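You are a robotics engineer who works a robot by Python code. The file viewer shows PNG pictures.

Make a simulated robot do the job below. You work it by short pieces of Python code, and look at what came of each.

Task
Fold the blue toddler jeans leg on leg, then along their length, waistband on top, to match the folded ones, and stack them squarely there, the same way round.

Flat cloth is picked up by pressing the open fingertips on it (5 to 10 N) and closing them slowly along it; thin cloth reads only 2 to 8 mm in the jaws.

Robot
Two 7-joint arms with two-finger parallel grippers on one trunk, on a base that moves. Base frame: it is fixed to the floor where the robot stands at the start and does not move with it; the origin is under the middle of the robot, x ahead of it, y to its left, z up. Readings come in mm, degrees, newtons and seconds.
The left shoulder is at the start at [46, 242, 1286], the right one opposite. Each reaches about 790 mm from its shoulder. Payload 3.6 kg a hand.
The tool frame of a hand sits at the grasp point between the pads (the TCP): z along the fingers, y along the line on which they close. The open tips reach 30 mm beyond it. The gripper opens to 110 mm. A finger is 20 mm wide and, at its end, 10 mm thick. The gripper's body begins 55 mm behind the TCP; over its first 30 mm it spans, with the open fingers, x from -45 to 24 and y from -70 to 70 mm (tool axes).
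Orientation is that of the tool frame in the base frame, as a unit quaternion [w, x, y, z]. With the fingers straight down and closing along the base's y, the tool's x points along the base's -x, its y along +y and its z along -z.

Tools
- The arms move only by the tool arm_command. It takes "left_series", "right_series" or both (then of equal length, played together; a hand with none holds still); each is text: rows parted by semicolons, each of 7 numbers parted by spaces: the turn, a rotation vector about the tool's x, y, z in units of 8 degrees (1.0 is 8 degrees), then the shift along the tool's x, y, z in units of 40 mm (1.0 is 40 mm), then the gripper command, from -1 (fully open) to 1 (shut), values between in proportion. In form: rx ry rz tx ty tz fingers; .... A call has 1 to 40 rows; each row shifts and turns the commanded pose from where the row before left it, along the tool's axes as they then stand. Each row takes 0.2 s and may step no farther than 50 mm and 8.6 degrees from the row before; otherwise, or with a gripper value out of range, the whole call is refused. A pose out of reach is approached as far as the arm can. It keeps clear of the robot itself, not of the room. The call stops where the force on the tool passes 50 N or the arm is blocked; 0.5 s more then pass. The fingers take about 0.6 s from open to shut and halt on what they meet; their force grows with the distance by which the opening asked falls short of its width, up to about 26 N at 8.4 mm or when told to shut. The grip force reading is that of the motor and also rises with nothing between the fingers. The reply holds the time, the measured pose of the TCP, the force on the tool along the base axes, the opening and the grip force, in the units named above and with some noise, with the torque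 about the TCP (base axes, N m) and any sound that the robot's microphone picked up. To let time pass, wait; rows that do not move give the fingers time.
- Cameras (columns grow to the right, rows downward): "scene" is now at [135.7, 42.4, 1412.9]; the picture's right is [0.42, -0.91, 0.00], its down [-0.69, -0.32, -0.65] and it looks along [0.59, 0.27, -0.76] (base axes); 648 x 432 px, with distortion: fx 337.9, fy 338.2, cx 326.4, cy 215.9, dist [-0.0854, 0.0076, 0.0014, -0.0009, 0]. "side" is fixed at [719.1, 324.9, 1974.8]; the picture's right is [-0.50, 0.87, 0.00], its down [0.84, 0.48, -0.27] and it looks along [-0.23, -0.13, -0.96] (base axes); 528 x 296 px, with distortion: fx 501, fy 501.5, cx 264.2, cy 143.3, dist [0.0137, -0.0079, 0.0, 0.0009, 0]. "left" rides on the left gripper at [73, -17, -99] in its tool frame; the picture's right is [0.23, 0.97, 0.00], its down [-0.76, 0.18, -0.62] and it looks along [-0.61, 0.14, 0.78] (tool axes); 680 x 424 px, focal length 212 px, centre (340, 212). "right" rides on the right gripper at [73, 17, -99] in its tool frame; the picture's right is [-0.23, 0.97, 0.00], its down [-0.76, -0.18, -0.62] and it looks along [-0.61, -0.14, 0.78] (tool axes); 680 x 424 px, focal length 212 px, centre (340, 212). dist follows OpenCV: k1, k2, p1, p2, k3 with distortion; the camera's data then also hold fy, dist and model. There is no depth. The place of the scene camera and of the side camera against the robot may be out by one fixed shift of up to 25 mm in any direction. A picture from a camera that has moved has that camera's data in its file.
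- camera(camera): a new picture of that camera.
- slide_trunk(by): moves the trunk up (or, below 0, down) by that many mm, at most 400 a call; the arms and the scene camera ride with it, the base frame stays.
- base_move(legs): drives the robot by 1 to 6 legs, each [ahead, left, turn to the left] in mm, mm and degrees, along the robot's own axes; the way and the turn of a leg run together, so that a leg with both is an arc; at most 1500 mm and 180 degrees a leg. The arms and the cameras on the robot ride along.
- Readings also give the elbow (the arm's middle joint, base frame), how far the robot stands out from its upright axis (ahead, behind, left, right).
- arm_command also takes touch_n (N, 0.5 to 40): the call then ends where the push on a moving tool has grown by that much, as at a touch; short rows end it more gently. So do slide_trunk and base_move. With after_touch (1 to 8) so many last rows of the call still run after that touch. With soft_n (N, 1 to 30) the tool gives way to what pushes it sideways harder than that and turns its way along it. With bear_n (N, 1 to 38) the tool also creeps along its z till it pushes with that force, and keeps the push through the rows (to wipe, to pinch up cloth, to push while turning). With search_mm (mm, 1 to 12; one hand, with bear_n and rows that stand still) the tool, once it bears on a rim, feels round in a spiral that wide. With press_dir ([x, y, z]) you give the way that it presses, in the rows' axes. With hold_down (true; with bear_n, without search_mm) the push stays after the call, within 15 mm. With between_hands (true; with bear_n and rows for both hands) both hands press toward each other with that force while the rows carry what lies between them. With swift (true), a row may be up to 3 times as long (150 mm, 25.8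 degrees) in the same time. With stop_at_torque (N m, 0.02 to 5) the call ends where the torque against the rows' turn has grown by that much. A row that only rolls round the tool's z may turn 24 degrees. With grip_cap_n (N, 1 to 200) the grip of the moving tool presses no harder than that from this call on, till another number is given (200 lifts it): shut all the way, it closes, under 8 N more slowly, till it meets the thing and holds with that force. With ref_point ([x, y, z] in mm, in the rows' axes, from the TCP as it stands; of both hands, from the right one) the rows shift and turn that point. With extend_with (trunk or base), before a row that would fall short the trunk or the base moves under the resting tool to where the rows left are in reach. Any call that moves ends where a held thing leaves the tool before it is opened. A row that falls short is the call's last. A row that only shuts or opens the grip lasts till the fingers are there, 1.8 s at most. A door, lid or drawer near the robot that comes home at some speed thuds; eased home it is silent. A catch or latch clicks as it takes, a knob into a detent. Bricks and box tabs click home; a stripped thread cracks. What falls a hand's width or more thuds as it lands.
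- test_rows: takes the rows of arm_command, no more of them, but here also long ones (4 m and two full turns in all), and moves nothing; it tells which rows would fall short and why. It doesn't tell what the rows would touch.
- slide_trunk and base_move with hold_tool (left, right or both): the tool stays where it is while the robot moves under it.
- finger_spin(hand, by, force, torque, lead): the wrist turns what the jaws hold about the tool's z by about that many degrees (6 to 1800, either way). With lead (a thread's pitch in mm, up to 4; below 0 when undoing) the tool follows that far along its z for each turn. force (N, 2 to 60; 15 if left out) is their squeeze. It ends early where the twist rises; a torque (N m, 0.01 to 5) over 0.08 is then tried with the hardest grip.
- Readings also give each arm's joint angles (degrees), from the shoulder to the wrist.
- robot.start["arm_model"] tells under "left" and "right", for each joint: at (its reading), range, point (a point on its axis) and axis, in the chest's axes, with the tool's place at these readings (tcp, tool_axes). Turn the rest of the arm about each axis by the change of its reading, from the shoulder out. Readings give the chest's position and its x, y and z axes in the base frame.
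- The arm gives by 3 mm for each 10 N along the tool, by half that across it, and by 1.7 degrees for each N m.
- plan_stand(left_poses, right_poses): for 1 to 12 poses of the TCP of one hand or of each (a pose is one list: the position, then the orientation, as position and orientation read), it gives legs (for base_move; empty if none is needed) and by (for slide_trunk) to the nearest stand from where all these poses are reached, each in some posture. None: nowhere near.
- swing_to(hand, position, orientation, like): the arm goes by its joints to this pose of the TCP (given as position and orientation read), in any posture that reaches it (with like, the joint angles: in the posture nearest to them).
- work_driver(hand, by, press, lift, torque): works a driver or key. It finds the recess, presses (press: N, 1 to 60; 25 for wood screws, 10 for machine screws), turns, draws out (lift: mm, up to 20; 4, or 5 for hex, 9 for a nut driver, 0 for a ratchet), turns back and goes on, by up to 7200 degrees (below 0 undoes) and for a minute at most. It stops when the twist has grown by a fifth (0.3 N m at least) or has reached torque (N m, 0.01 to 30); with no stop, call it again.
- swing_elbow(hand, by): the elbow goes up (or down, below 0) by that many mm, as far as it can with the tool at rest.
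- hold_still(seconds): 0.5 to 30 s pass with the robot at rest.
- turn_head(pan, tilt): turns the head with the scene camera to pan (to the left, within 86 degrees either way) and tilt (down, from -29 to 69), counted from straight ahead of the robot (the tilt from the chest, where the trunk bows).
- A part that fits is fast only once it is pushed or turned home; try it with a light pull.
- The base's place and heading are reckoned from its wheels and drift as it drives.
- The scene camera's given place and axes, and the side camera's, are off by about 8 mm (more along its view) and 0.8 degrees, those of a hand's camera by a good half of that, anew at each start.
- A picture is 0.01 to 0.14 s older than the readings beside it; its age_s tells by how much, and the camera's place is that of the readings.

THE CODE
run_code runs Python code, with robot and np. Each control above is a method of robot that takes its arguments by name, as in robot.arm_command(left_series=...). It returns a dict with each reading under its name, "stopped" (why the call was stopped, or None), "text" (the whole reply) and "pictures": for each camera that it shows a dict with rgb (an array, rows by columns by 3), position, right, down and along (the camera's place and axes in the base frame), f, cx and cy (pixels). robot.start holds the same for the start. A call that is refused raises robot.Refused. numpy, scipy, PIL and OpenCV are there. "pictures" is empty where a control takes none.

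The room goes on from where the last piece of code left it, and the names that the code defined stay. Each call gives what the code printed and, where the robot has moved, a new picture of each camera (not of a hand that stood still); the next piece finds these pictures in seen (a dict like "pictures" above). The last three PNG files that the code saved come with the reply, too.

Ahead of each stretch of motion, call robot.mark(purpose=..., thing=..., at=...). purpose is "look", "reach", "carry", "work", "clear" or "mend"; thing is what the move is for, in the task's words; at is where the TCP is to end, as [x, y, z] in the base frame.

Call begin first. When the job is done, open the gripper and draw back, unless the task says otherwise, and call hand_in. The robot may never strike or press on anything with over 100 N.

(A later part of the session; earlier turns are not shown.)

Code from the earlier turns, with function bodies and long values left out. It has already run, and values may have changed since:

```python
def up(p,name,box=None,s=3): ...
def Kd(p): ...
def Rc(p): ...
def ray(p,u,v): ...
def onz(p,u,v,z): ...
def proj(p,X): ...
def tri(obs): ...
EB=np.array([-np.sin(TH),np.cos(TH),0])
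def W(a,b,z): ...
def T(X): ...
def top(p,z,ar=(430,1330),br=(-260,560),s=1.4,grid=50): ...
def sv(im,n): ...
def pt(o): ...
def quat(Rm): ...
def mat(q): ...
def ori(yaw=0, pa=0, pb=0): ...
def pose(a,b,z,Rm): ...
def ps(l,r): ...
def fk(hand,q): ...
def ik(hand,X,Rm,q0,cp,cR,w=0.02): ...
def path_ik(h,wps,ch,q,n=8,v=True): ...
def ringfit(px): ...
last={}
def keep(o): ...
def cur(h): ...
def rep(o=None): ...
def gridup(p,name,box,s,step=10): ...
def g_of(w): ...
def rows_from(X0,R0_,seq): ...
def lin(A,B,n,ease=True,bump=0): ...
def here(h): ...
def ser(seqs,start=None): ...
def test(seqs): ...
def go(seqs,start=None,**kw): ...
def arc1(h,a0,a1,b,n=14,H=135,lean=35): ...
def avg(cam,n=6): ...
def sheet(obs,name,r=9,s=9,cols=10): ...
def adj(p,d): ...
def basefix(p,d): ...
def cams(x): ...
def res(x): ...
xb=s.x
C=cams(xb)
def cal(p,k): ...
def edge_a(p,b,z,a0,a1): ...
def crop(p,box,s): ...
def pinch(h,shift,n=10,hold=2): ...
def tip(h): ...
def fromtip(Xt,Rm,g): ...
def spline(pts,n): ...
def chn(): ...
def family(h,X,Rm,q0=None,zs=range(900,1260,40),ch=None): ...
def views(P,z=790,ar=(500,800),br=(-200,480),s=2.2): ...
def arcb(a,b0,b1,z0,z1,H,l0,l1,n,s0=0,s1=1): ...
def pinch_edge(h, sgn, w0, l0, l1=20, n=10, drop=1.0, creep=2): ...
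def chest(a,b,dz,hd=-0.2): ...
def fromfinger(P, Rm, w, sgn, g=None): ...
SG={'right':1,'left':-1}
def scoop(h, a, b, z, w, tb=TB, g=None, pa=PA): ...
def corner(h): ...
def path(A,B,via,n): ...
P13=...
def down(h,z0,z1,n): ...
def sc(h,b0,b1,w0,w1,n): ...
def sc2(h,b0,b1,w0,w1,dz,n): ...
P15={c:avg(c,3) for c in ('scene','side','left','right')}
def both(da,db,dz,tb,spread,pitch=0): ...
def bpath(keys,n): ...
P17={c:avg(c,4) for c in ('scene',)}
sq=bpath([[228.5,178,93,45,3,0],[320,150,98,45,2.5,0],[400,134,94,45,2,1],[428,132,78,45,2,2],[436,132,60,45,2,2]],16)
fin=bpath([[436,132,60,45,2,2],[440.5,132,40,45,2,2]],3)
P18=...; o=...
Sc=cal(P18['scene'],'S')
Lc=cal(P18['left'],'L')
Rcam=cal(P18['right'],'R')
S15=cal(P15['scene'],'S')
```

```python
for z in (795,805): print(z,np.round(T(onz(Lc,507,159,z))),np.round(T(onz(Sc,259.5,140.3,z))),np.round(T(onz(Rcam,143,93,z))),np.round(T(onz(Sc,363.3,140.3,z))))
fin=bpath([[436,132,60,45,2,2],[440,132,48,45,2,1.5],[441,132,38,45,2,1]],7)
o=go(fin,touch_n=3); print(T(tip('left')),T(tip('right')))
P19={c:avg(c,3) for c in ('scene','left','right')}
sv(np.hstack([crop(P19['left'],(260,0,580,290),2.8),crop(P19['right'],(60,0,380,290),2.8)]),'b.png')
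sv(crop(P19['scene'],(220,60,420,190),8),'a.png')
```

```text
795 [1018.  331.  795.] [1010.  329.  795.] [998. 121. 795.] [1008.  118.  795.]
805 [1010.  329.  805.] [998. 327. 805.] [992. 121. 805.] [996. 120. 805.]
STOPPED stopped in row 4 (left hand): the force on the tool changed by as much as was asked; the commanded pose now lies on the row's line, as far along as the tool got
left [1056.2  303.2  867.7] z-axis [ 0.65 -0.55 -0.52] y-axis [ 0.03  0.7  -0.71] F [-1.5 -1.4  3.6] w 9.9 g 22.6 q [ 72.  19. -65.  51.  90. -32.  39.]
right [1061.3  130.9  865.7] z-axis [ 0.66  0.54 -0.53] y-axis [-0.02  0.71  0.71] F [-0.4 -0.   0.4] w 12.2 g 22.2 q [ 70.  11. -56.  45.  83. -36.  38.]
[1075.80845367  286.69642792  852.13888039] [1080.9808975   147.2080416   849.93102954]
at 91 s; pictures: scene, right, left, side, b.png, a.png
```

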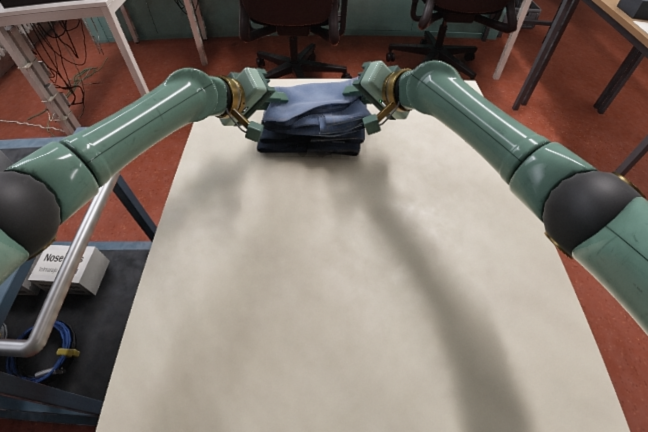

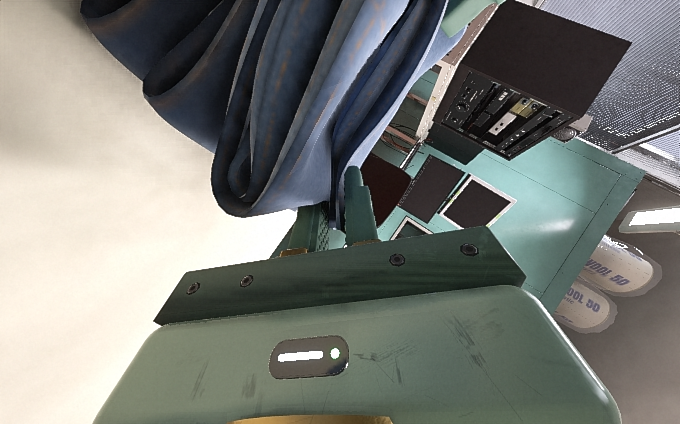

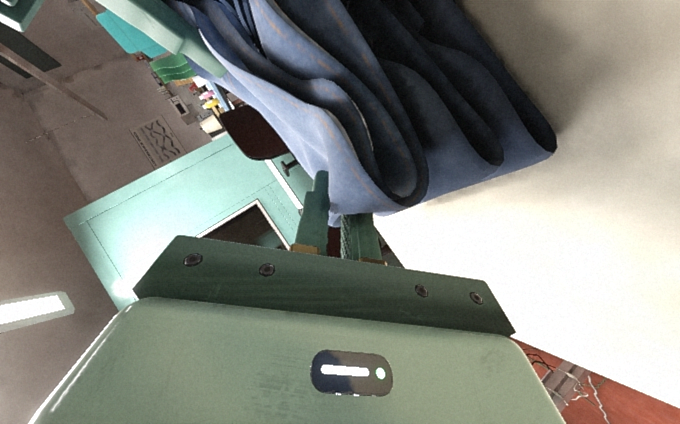

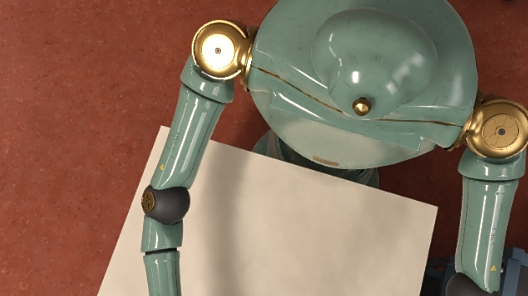

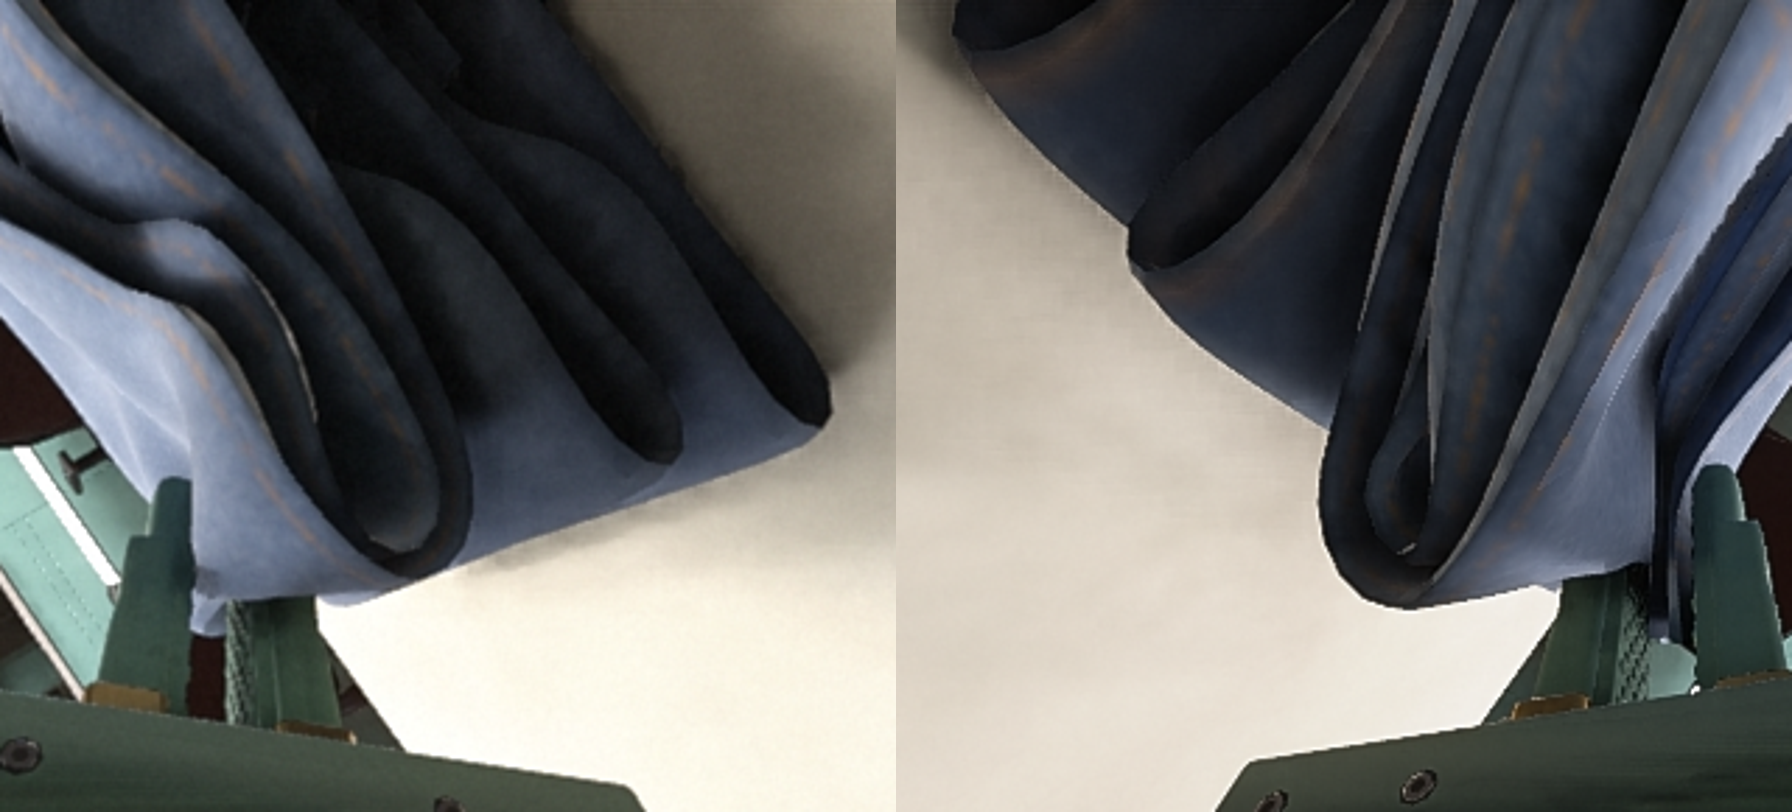

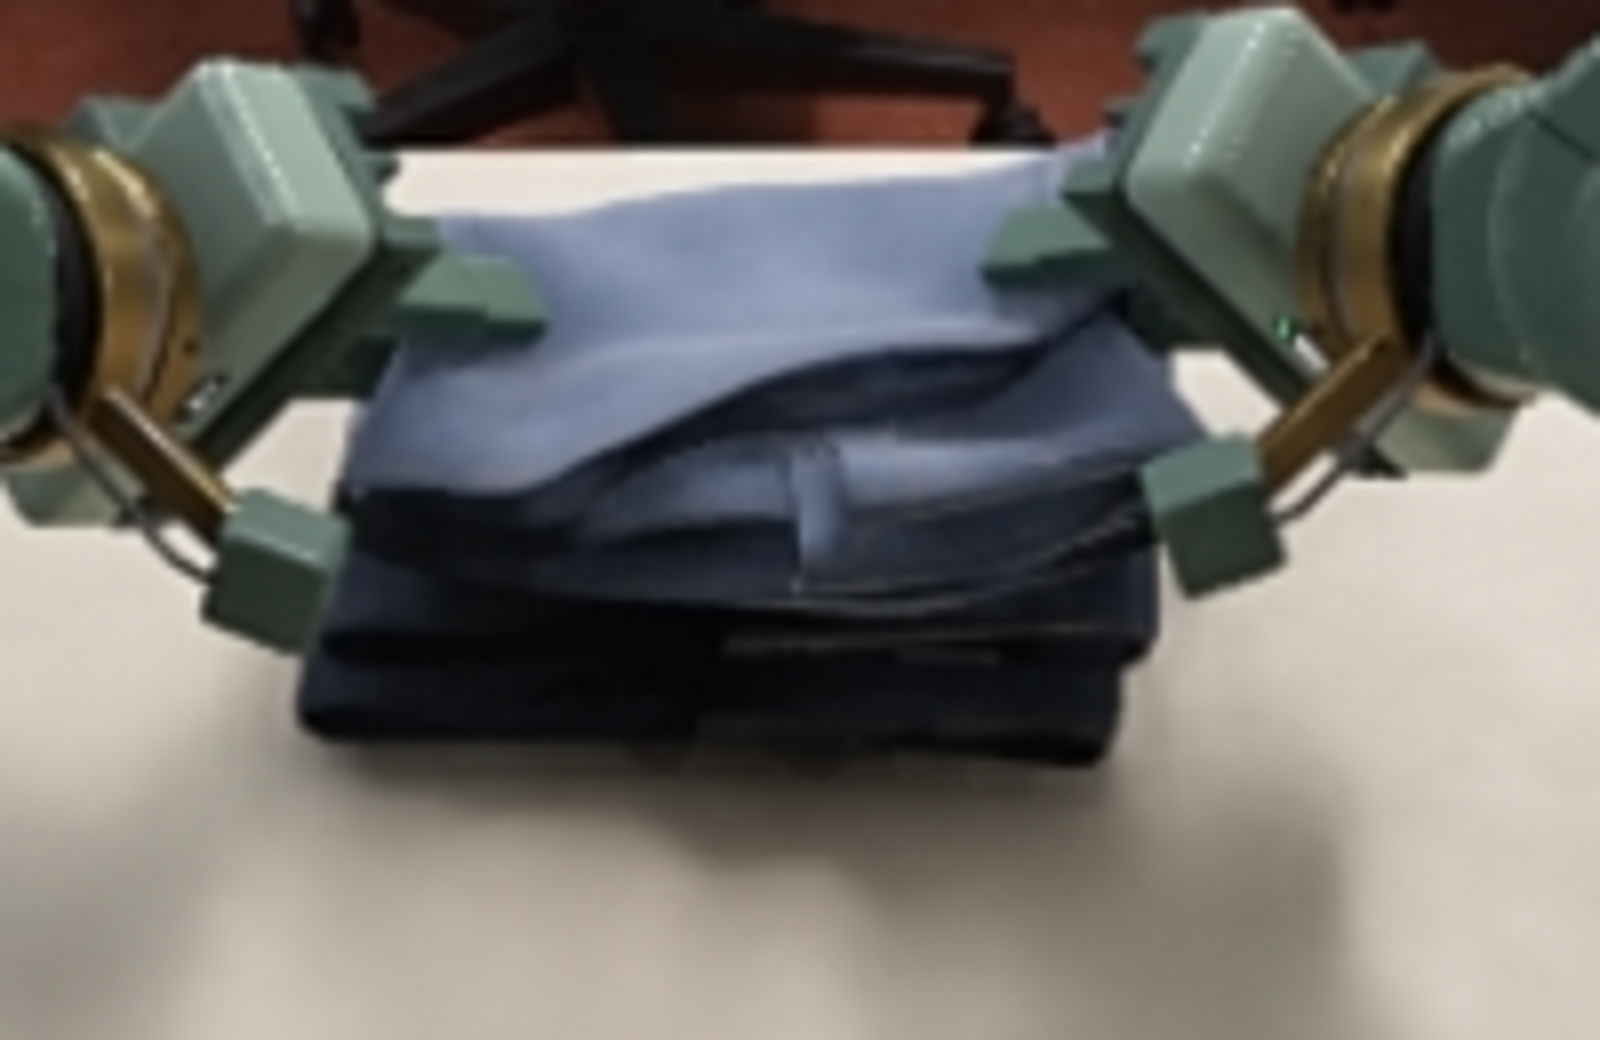

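```python
print(T(last['left_ft_torque']),T(last['right_ft_torque']))
sq={}
for h in SG:
    X,Rm=cur(h); sg=SG[h]; w0=last[h+'_width']+1
    Plow=X+30*Rm[:,2]-sg*w0/2*Rm[:,1]
    dz0=2.0 if h=='left' else -1.0
    ks=[(1,w0+4),(4,20),(8,26),(14,31),(21,34),(29,36),(37,37),(46,38),(55,38),(64,38),(73,38),(82,38)]
    sq[h]=[(Plow-sg*d*EB+np.array([0,0,dz0*min(1,(i+1)/2)])+sg*w/2*Rm[:,1]-30*Rm[:,2],Rm,g_of(w)) for i,(d,w) in enumerate(ks)]
o=robot.test_rows(**ser(sq)); print(o['text'])
if 'every row' in o['text']:
    robot.mark(purpose='clear',thing='folded blue toddler jeans on the stack',at=[float(x) for x in sq['left'][-1][0]])
    o=go(sq)
    P20={c:avg(c,4) for c in ('scene','left','right')}
    sv(np.hstack([crop(P20['left'],(180,0,500,290),2.8),crop(P20['right'],(170,0,490,290),2.8)]),'b.png')
    sv(crop(P20['scene'],(220,60,420,190),8),'a.png')
```

```text
[-0.04225154  0.04018466  0.02      ] [-0.03249237  0.03800323  0.05      ]
every row is in reach
left [1055.8  376.   878.8] z-axis [ 0.66 -0.54 -0.53] y-axis [ 0.02  0.71 -0.71] F [-0.4 -0.6  0.7] w 36.5 g 0.2 q [ 70.  27. -59.  54.  98. -38.  31.]
right [1061.8   58.3  872.7] z-axis [ 0.66  0.54 -0.52] y-axis [-0.02  0.71  0.71] F [0.1 0.3 0.2] w 36.9 g 0.1 q [ 68.  19. -51.  49.  91. -41.  30.]
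at 94 s; pictures: scene, right, left, side, b.png, a.png
```

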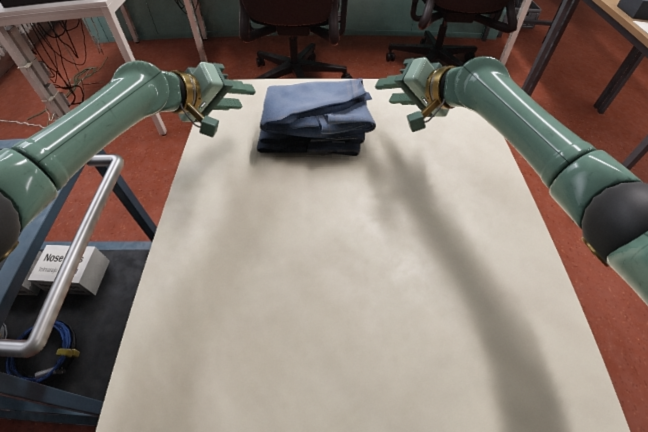

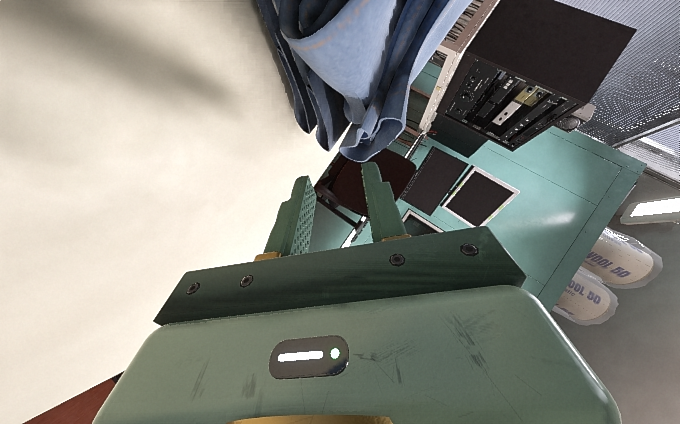

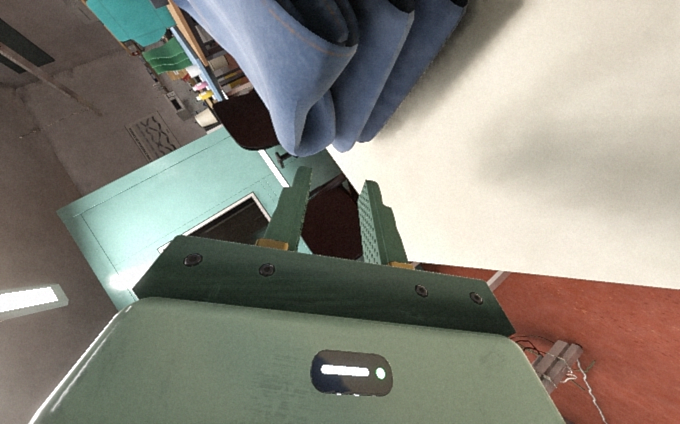

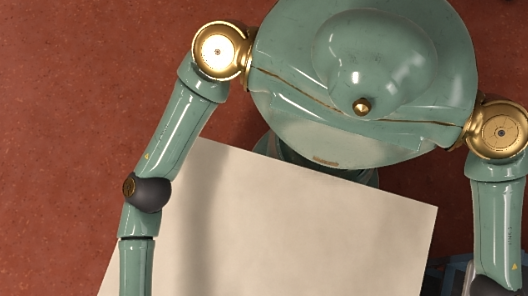

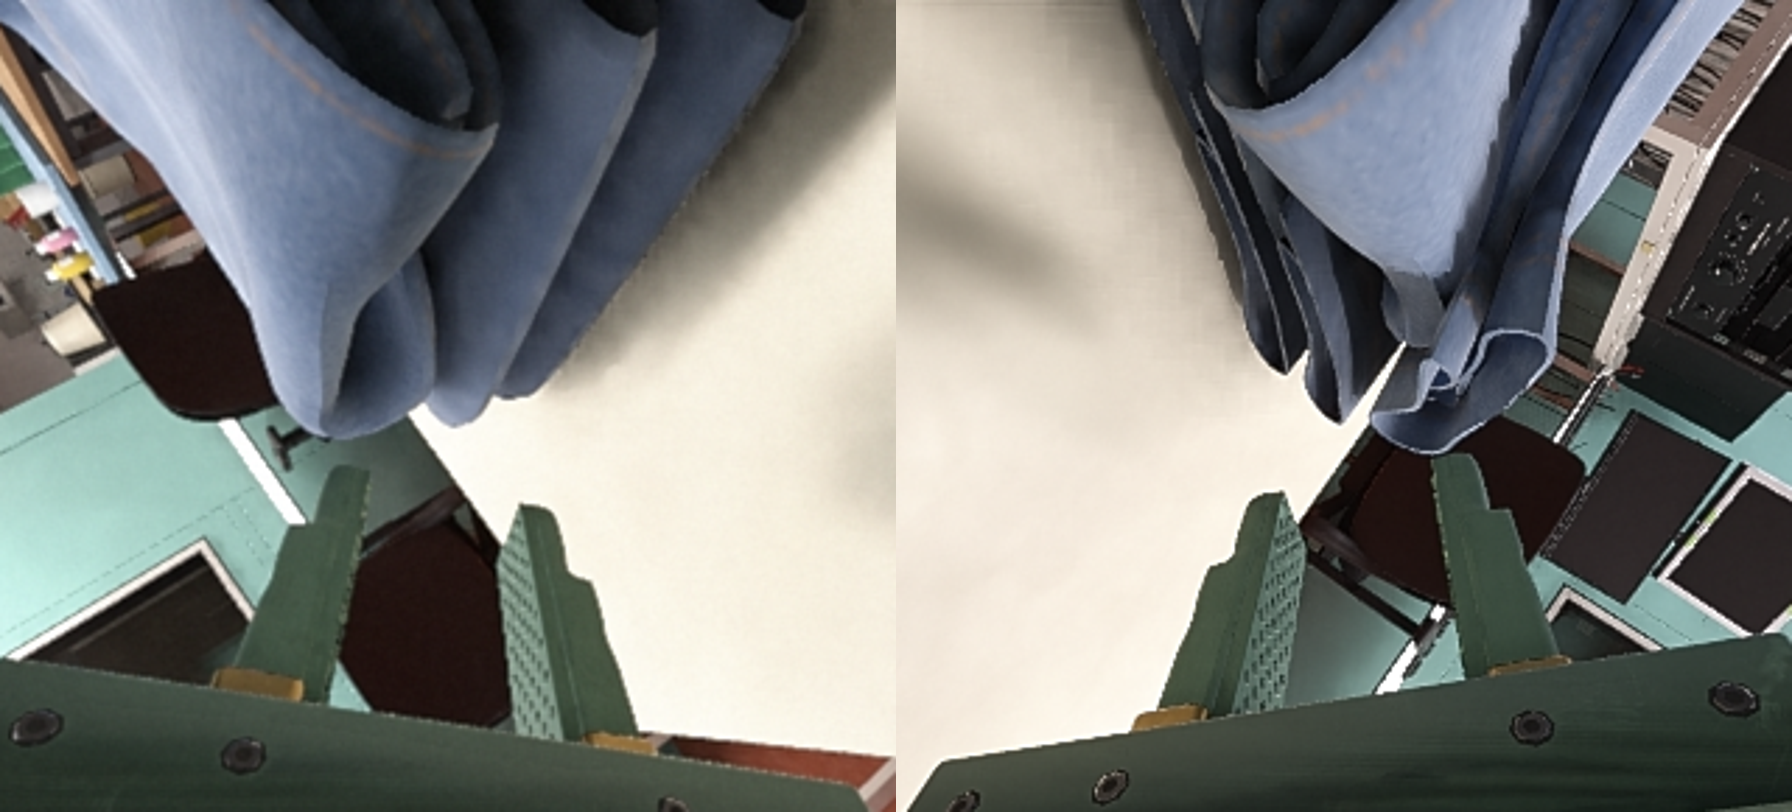

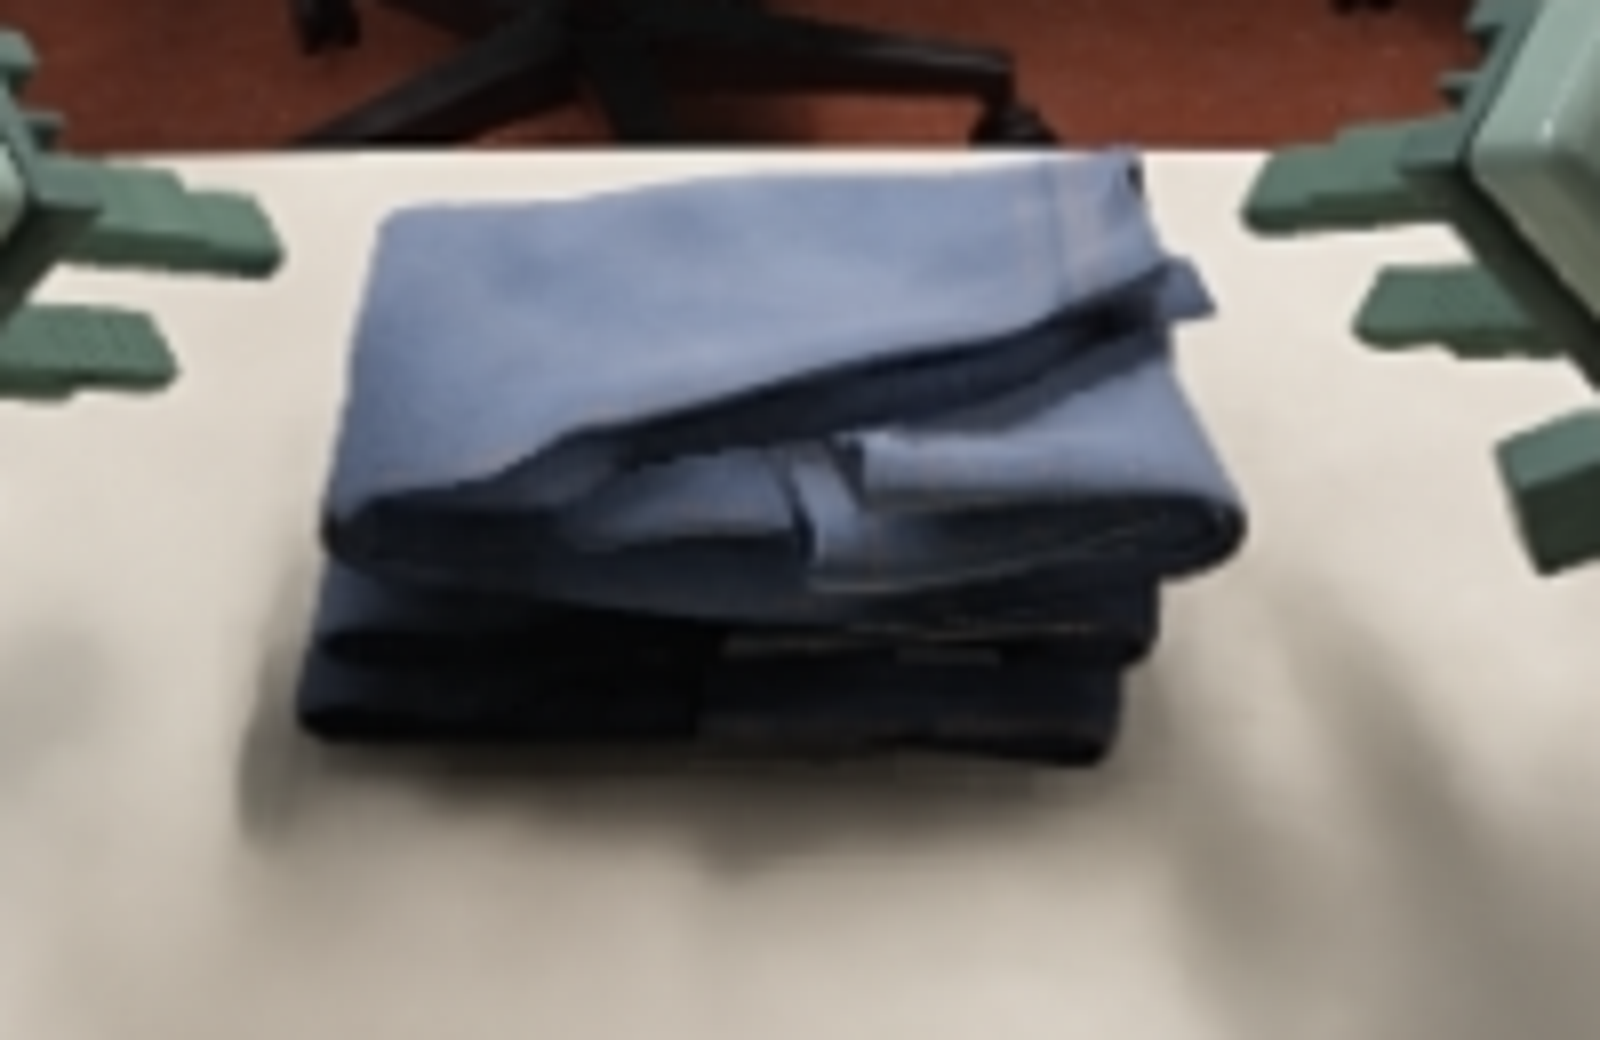

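```python
Sc=cal(P20['scene'],'S');Lc=cal(P20['left'],'L');Rcam=cal(P20['right'],'R')
print(T(Sc['position']),T(Lc['position']),T(Rcam['position']))
def boost(im,g=0.6): return (255*(im/255.)**g).astype(np.uint8)
sv(boost(crop(P20['right'],(240,0,480,200),6.5)),'a.png')
sv(boost(crop(P20['left'],(170,0,490,180),5)),'b.png')
print('near right fold',end=' '); pt([(Sc,375.1,125.1),(Rcam,283.5,33)])
print('near left fold',end=' '); pt([(Sc,260.1,124.5),(Lc,357,43)])
print('top pair near left',end=' '); pt([(Sc,259.5,140.3),(Lc,414,11)]); pt([(cal(P19['left'],'L'),502,160),(Lc,414,11)])
print('low pair near left',end=' '); pt([(Sc,257.4,149),(Lc,467,3)]); pt([(cal(P19['left'],'L'),556,146),(Lc,467,3)])
sv(np.hstack([top(Sc,z,(930,1230),(60,380),2.6) for z in (825,845)]),'c.png')
```

```text
[ 483.07424213  199.84541727 1258.50578397] [934.36573008 383.42312804 904.25925607] [938.26236878  52.16646042 904.96253596]
near right fold [1003.   98.  835.] [array([0.3, 1.1]), array([5.7, 4.2])]
near left fold [1011.  322.  835.] [array([ 0. , -0.4]), array([ 1.1, -1.2])]
top pair near left [1003.  326.  805.] [array([ 0.5, -1.6]), array([ 7.7, -5.6])]
[1004.  327.  810.] [array([ 1.6, -0.7]), array([-1.1,  1.3])]
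low pair near left [1003.  334.  780.] [array([ 0.5, -0.9]), array([ 4.9, -2.3])]
[1002.  335.  786.] [array([ 1.9, -0.8]), array([-1.3,  1.4])]
at 94 s; pictures: a.png, b.png, c.png
```

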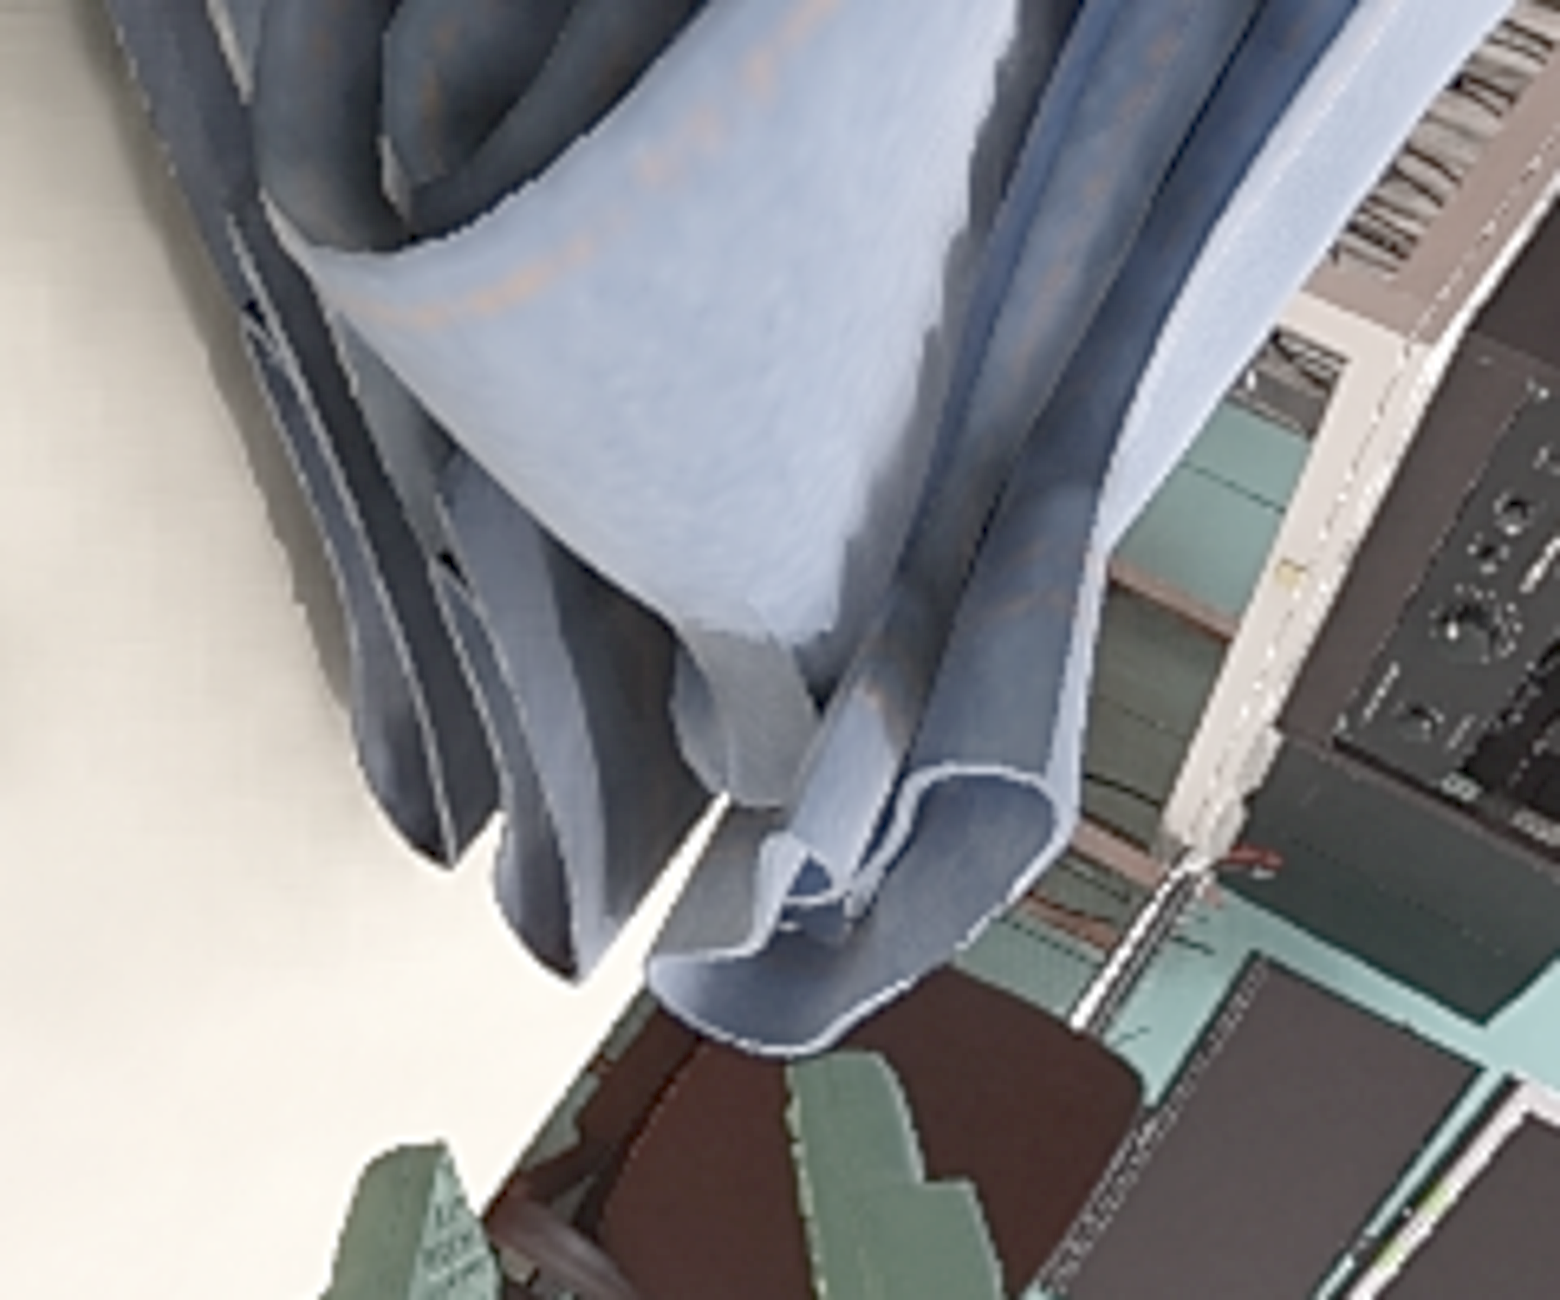

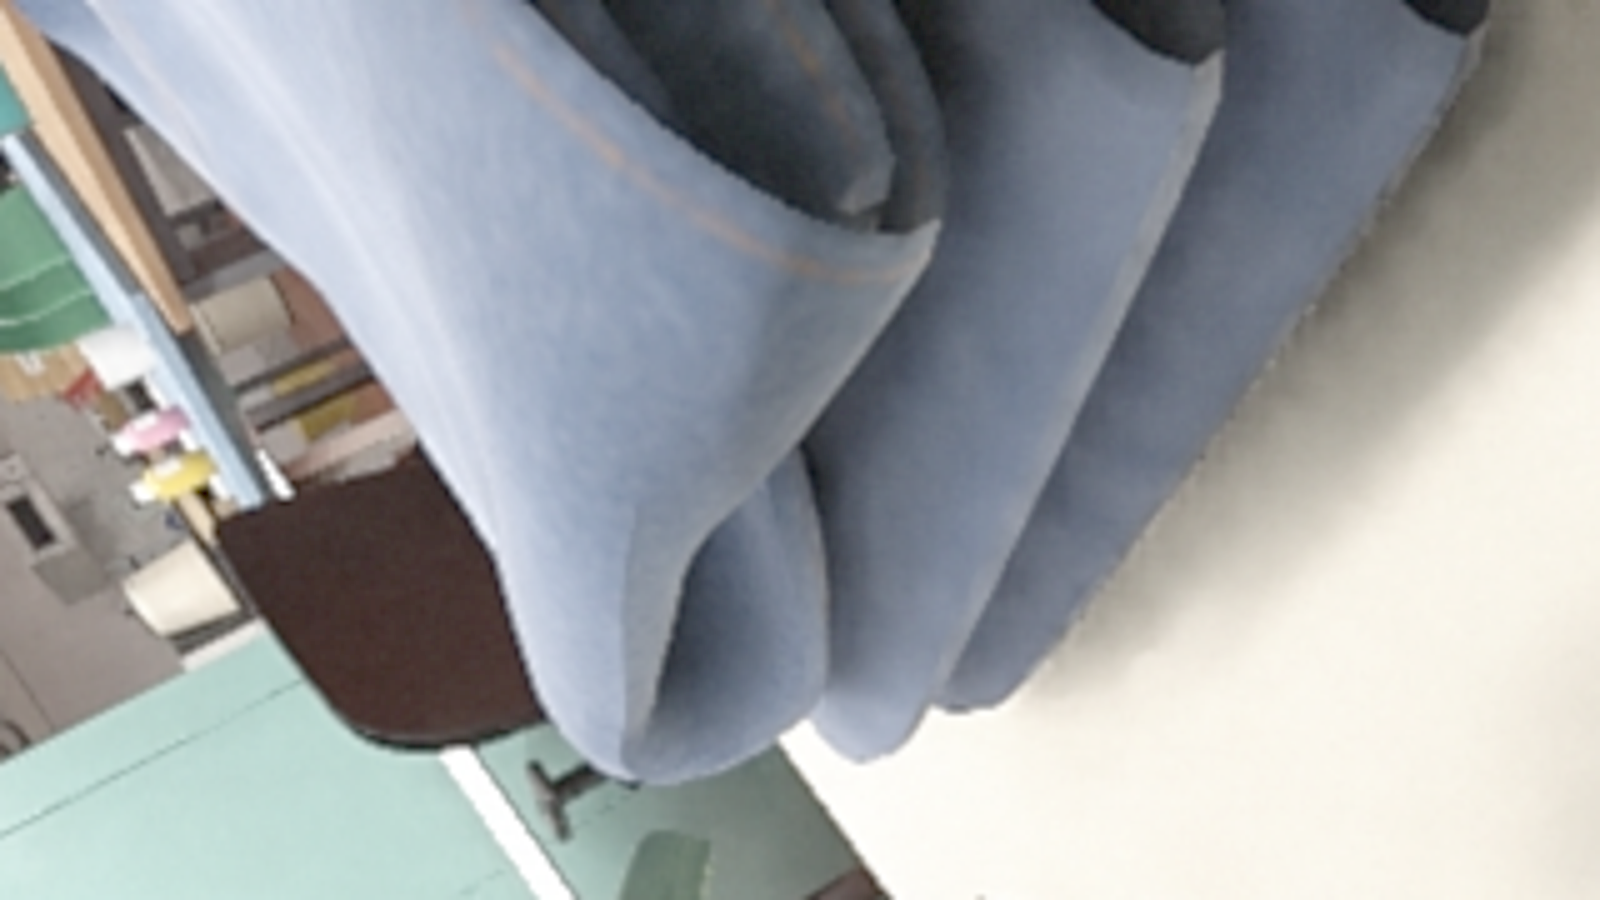

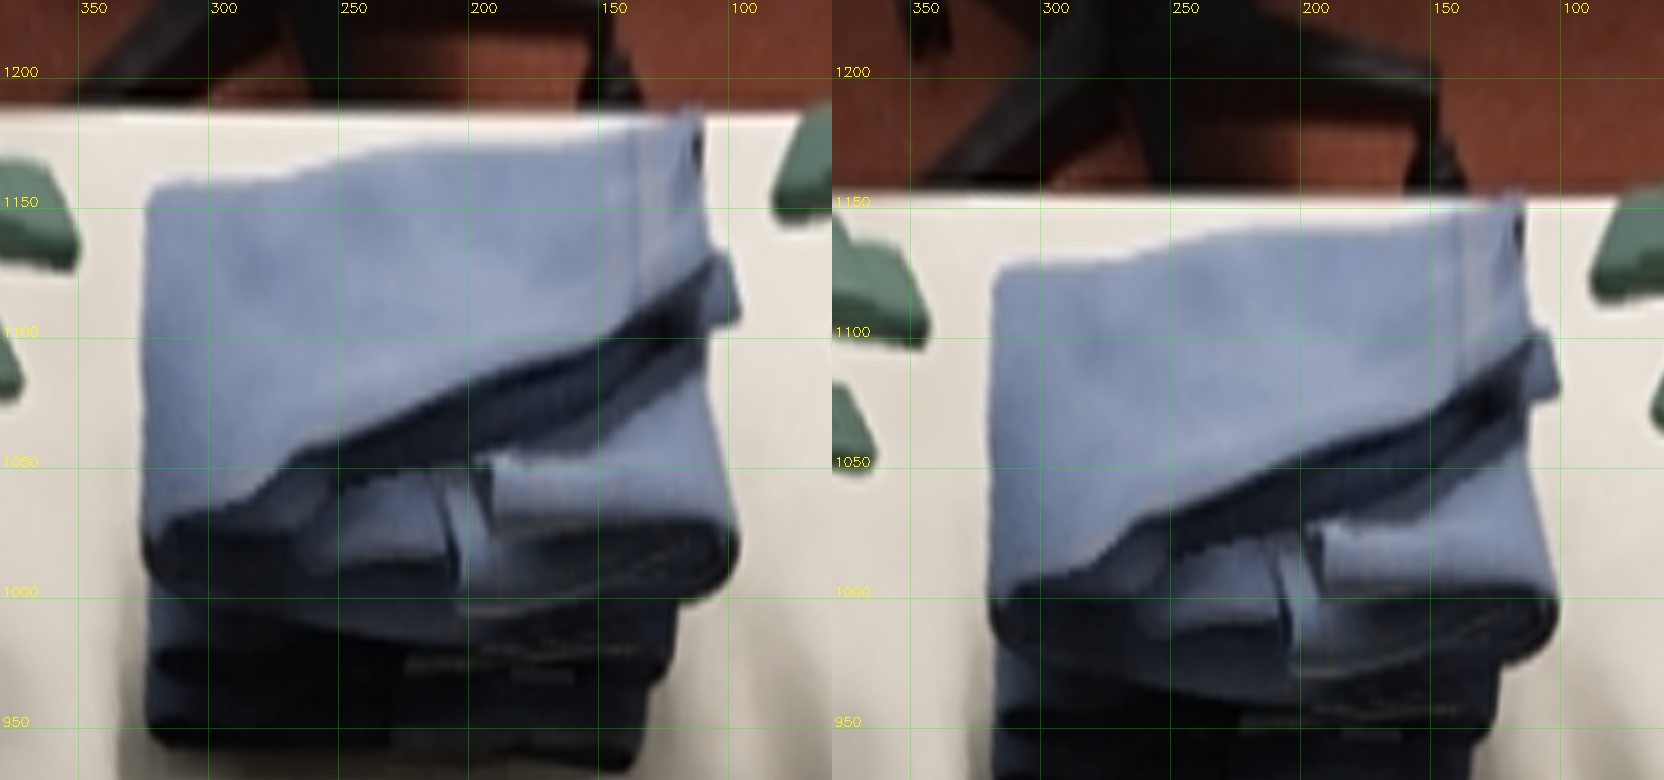

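```python
print('top waistband near corner',end=' '); pt([(Sc,365.7,91.4),(Rcam,404,124)])
print('lower waistband near corner',end=' '); pt([(Sc,371.1,98.9),(Rcam,362.6,129.5)])
print('waistband far corner',end=' '); pt([(Sc,361.4,78.3),(Rcam,366,161)])
print('stack top waistband far',end=' '); pt([(cal(P17['scene'],'S'),366.5,92.5),(Rcam,328.5,151)])
print('far left top',end=' '); pt([(Sc,267.8,86.2),(Lc,292,153)])
for z in (850,860,870): print(z,np.round(T(onz(Sc,220+760/8,60+375/8,z))),np.round(T(onz(Sc,220+1040/8,60+310/8,z))))
print(T(tip('left')),T(tip('right')))
```

```text
top waistband near corner [1051.  117.  880.] [array([-0.,  0.]), array([0.1, 0.3])]
lower waistband near corner [1054.  105.  861.] [array([-0., -0.]), array([0., 0.])]
waistband far corner [1141.  117.  852.] [array([-0.3,  0.4]), array([0.3, 1. ])]
stack top waistband far [1140.  104.  815.] [array([-0.5,  1.1]), array([1.2, 2.3])]
far left top [1093.  313.  869.] [array([-0.9, -1.3]), array([ 1.2, -3.7])]
850 [1044.  215.  850.] [1071.  145.  850.]
860 [1030.  215.  860.] [1057.  146.  860.]
870 [1017.  215.  870.] [1042.  147.  870.]
[1075.40973619  359.74731742  863.04978773] [1081.49573412   74.54392595  856.98204243]
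at 94 s; pictures: none, as the robot has not moved
```

```python
PP=42
def pad(h,a,b,z,tb=38,w=8): return scoop(h,a,b,z,w,tb=tb,pa=PP)
def pth(h,keys,n): return [pad(h,*p) for p in spline(keys,n)]
cL,cR_=corner('left'),corner('right'); print(cL,cR_)
sq={'left':pth('left',[[*cL,45,36],[1074,cL[1]-4,878,43,24],[1073,335,902,40,12],[1072,300,898,38,8],[1072,292,880,38,8]],9),
    'right':pth('right',[[*cR_,45,36],[1080,cR_[1]+6,884,43,24],[1079,115,908,40,12],[1078,165,900,38,8],[1078,178,880,38,8]],9)}
dn={'left':[pad('left',1072,292,z) for z in np.linspace(874,846,7)],'right':[pad('right',1078,178,z) for z in np.linspace(873,843,7)]}
o=robot.test_rows(**ser({h:sq[h]+dn[h] for h in SG})); print(o['text'])
if 'every row' in o['text']:
    robot.mark(purpose='work',thing='smooth the folded blue toddler jeans flat on the stack',at=[float(x) for x in pad('right',1078,100,850)[0]])
    o=go(sq); o=go(dn,touch_n=2.5); print(corner('left'),corner('right'))
    P21={c:avg(c,3) for c in ('scene','left','right')}
    sv(crop(P21['scene'],(220,60,420,190),8),'a.png')
```

```text
[1075.4  368.1  839.7] [1081.5   66.   833.5]
every row is in reach
left [1052.2  307.5  910.8] z-axis [ 0.67 -0.46 -0.59] y-axis [-0.    0.79 -0.62] F [-0.8 -0.7  0.4] w 9.9 g 0.1 q [ 78.  23. -70.  62.  75. -41.  62.]
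right [1057.6  163.2  910.1] z-axis [ 0.67  0.46 -0.58] y-axis [0.   0.79 0.62] F [-0.2  0.1  0.1] w 8.0 g 0.0 q [ 76.  10. -62.  53.  67. -44.  63.]
STOPPED stopped in row 7 (left hand): the force on the tool changed by as much as was asked; the commanded pose now lies on the row's line, as far along as the tool got
left [1051.8  306.3  880.5] z-axis [ 0.67 -0.46 -0.59] y-axis [-0.    0.79 -0.62] F [-1.1 -0.6  2.2] w 9.9 g 0.0 q [ 75.  21. -70.  58.  74. -37.  59.]
right [1057.9  163.5  877.4] z-axis [ 0.67  0.46 -0.58] y-axis [0.   0.79 0.62] F [0.3 0.  0.6] w 8.0 g 0.1 q [ 73.   8. -62.  48.  67. -39.  57.]
[1071.8  292.4  849.7] [1078.   178.2  847.2]
at 99 s; pictures: scene, right, left, side, a.png
```

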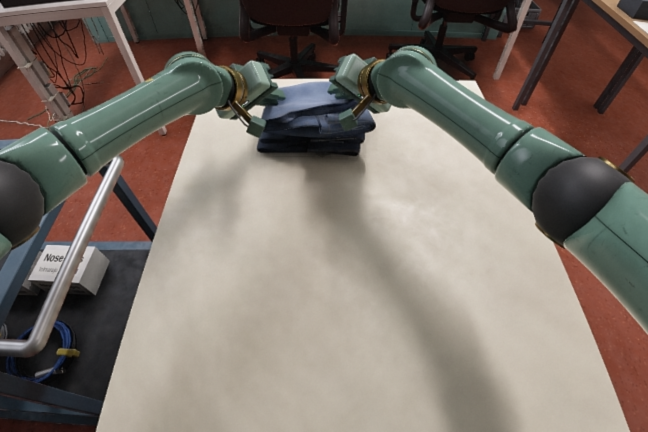

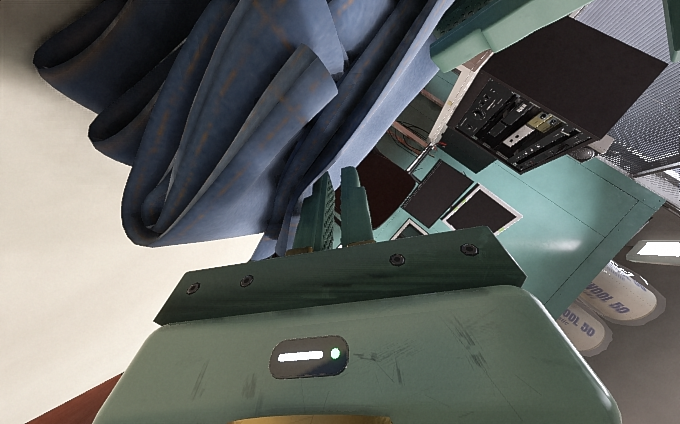

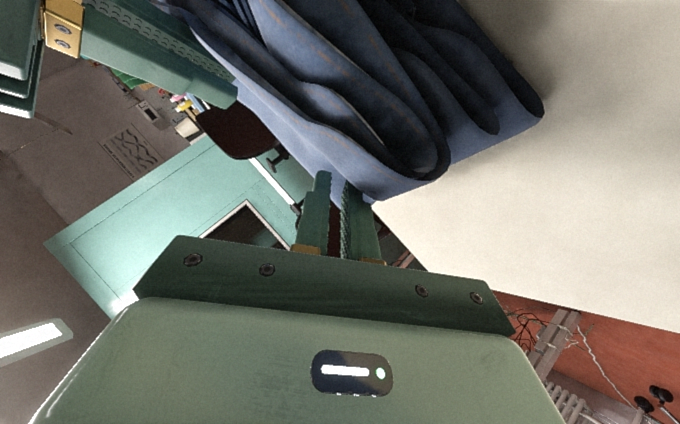

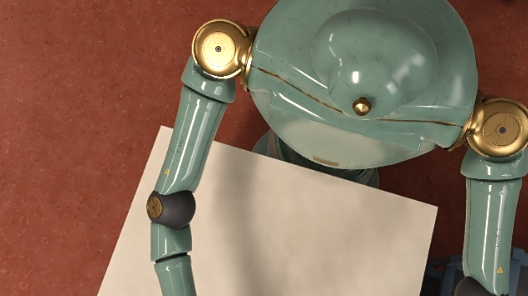

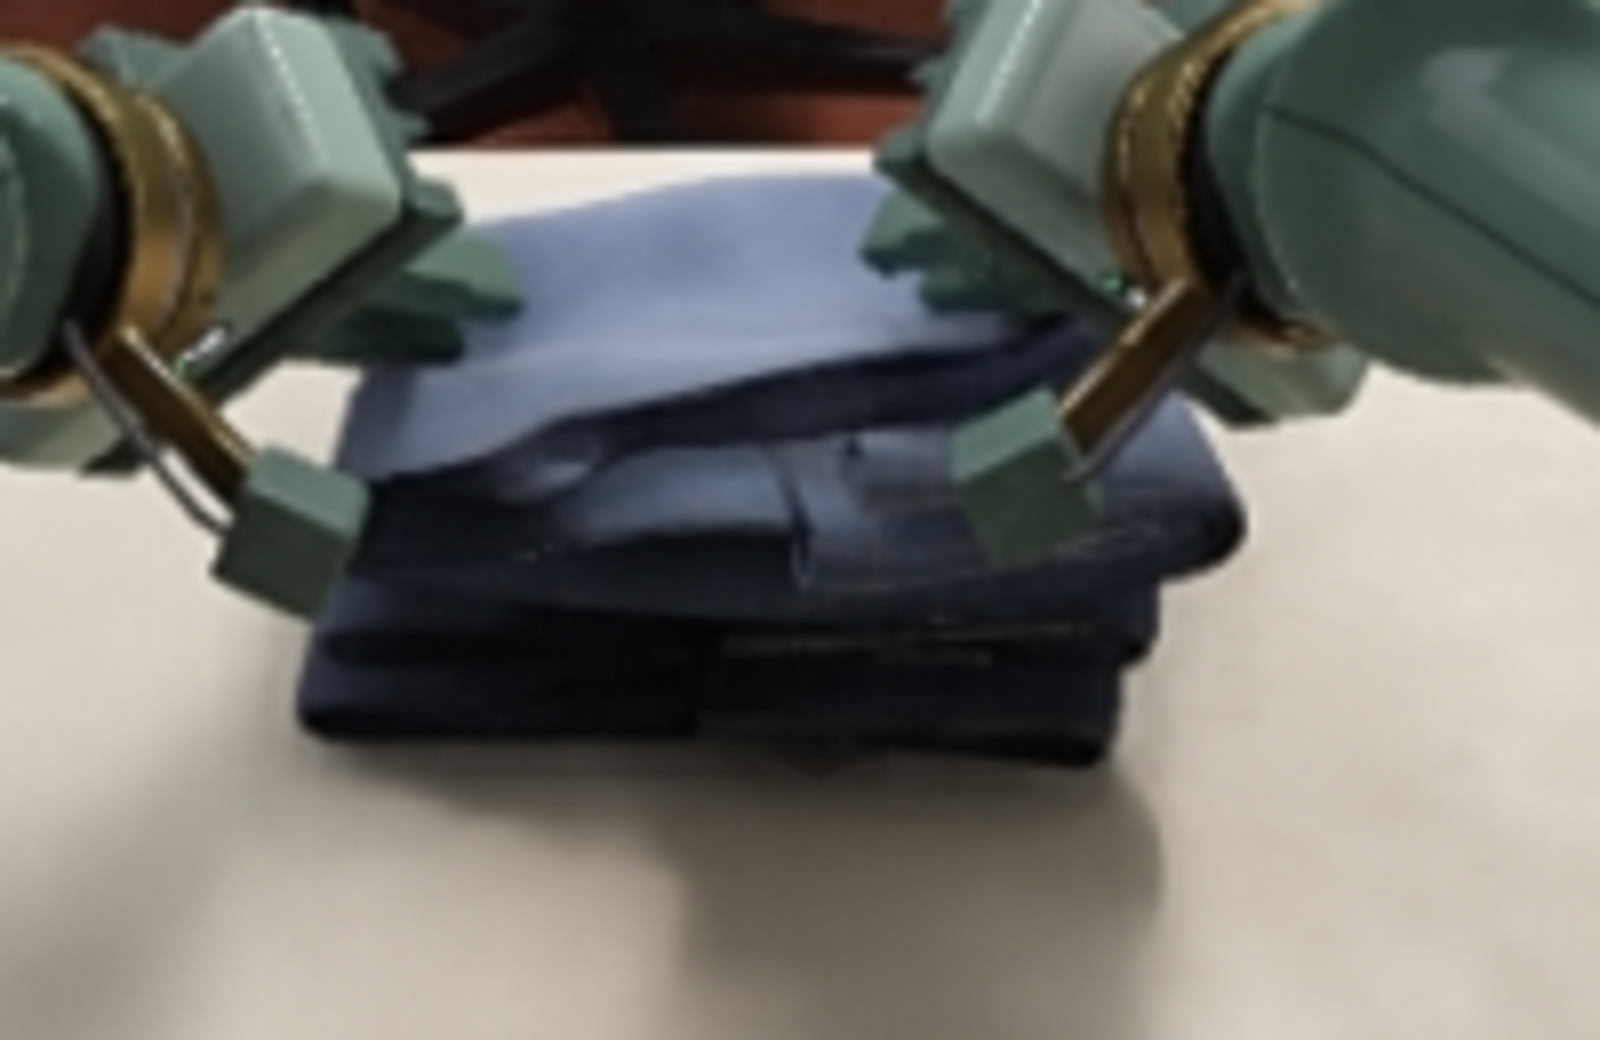

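```python
r=[pad('right',1078,b,z) for b,z in [(170,846),(161,846),(152,846),(143,846),(135,845.5),(128,845),(122,844),(116,843),(111,842),(106,841),(101,841),(93,843),(82,850),(70,864),(60,882),(52,900),(46,914),(42,922)]]
hl=here('left')
l=[hl]*10+[pad('left',1072,b,z) for b,z in [(296,852),(303,852),(311,852),(319,852),(329,854),(342,863),(356,884),(368,910)]]
sq={'left':l,'right':r}
o=robot.test_rows(**ser(sq)); print(o['text'])
if 'every row' in o['text']:
    o=go(sq)
    P22={c:avg(c,4) for c in ('scene','left','right')}
    sv(crop(P22['scene'],(220,60,420,190),8),'a.png')
    sv(boost(np.hstack([crop(P22['left'],(150,0,470,230),2.8),crop(P22['right'],(170,0,490,230),2.8)]),0.75),'b.png')
```

```text
every row is in reach
left [1051.8  382.2  940.7] z-axis [ 0.67 -0.46 -0.59] y-axis [-0.    0.79 -0.61] F [-0.5 -0.6  0.7] w 9.9 g 0.1 q [ 78.  32. -66.  65.  86. -45.  53.]
right [1059.6   27.4  952.8] z-axis [ 0.67  0.45 -0.59] y-axis [0.   0.79 0.61] F [-0.3  0.2  0.2] w 8.0 g 0.0 q [ 76.  26. -55.  61.  84. -53.  50.]
at 103 s; pictures: scene, right, left, side, a.png, b.png
```

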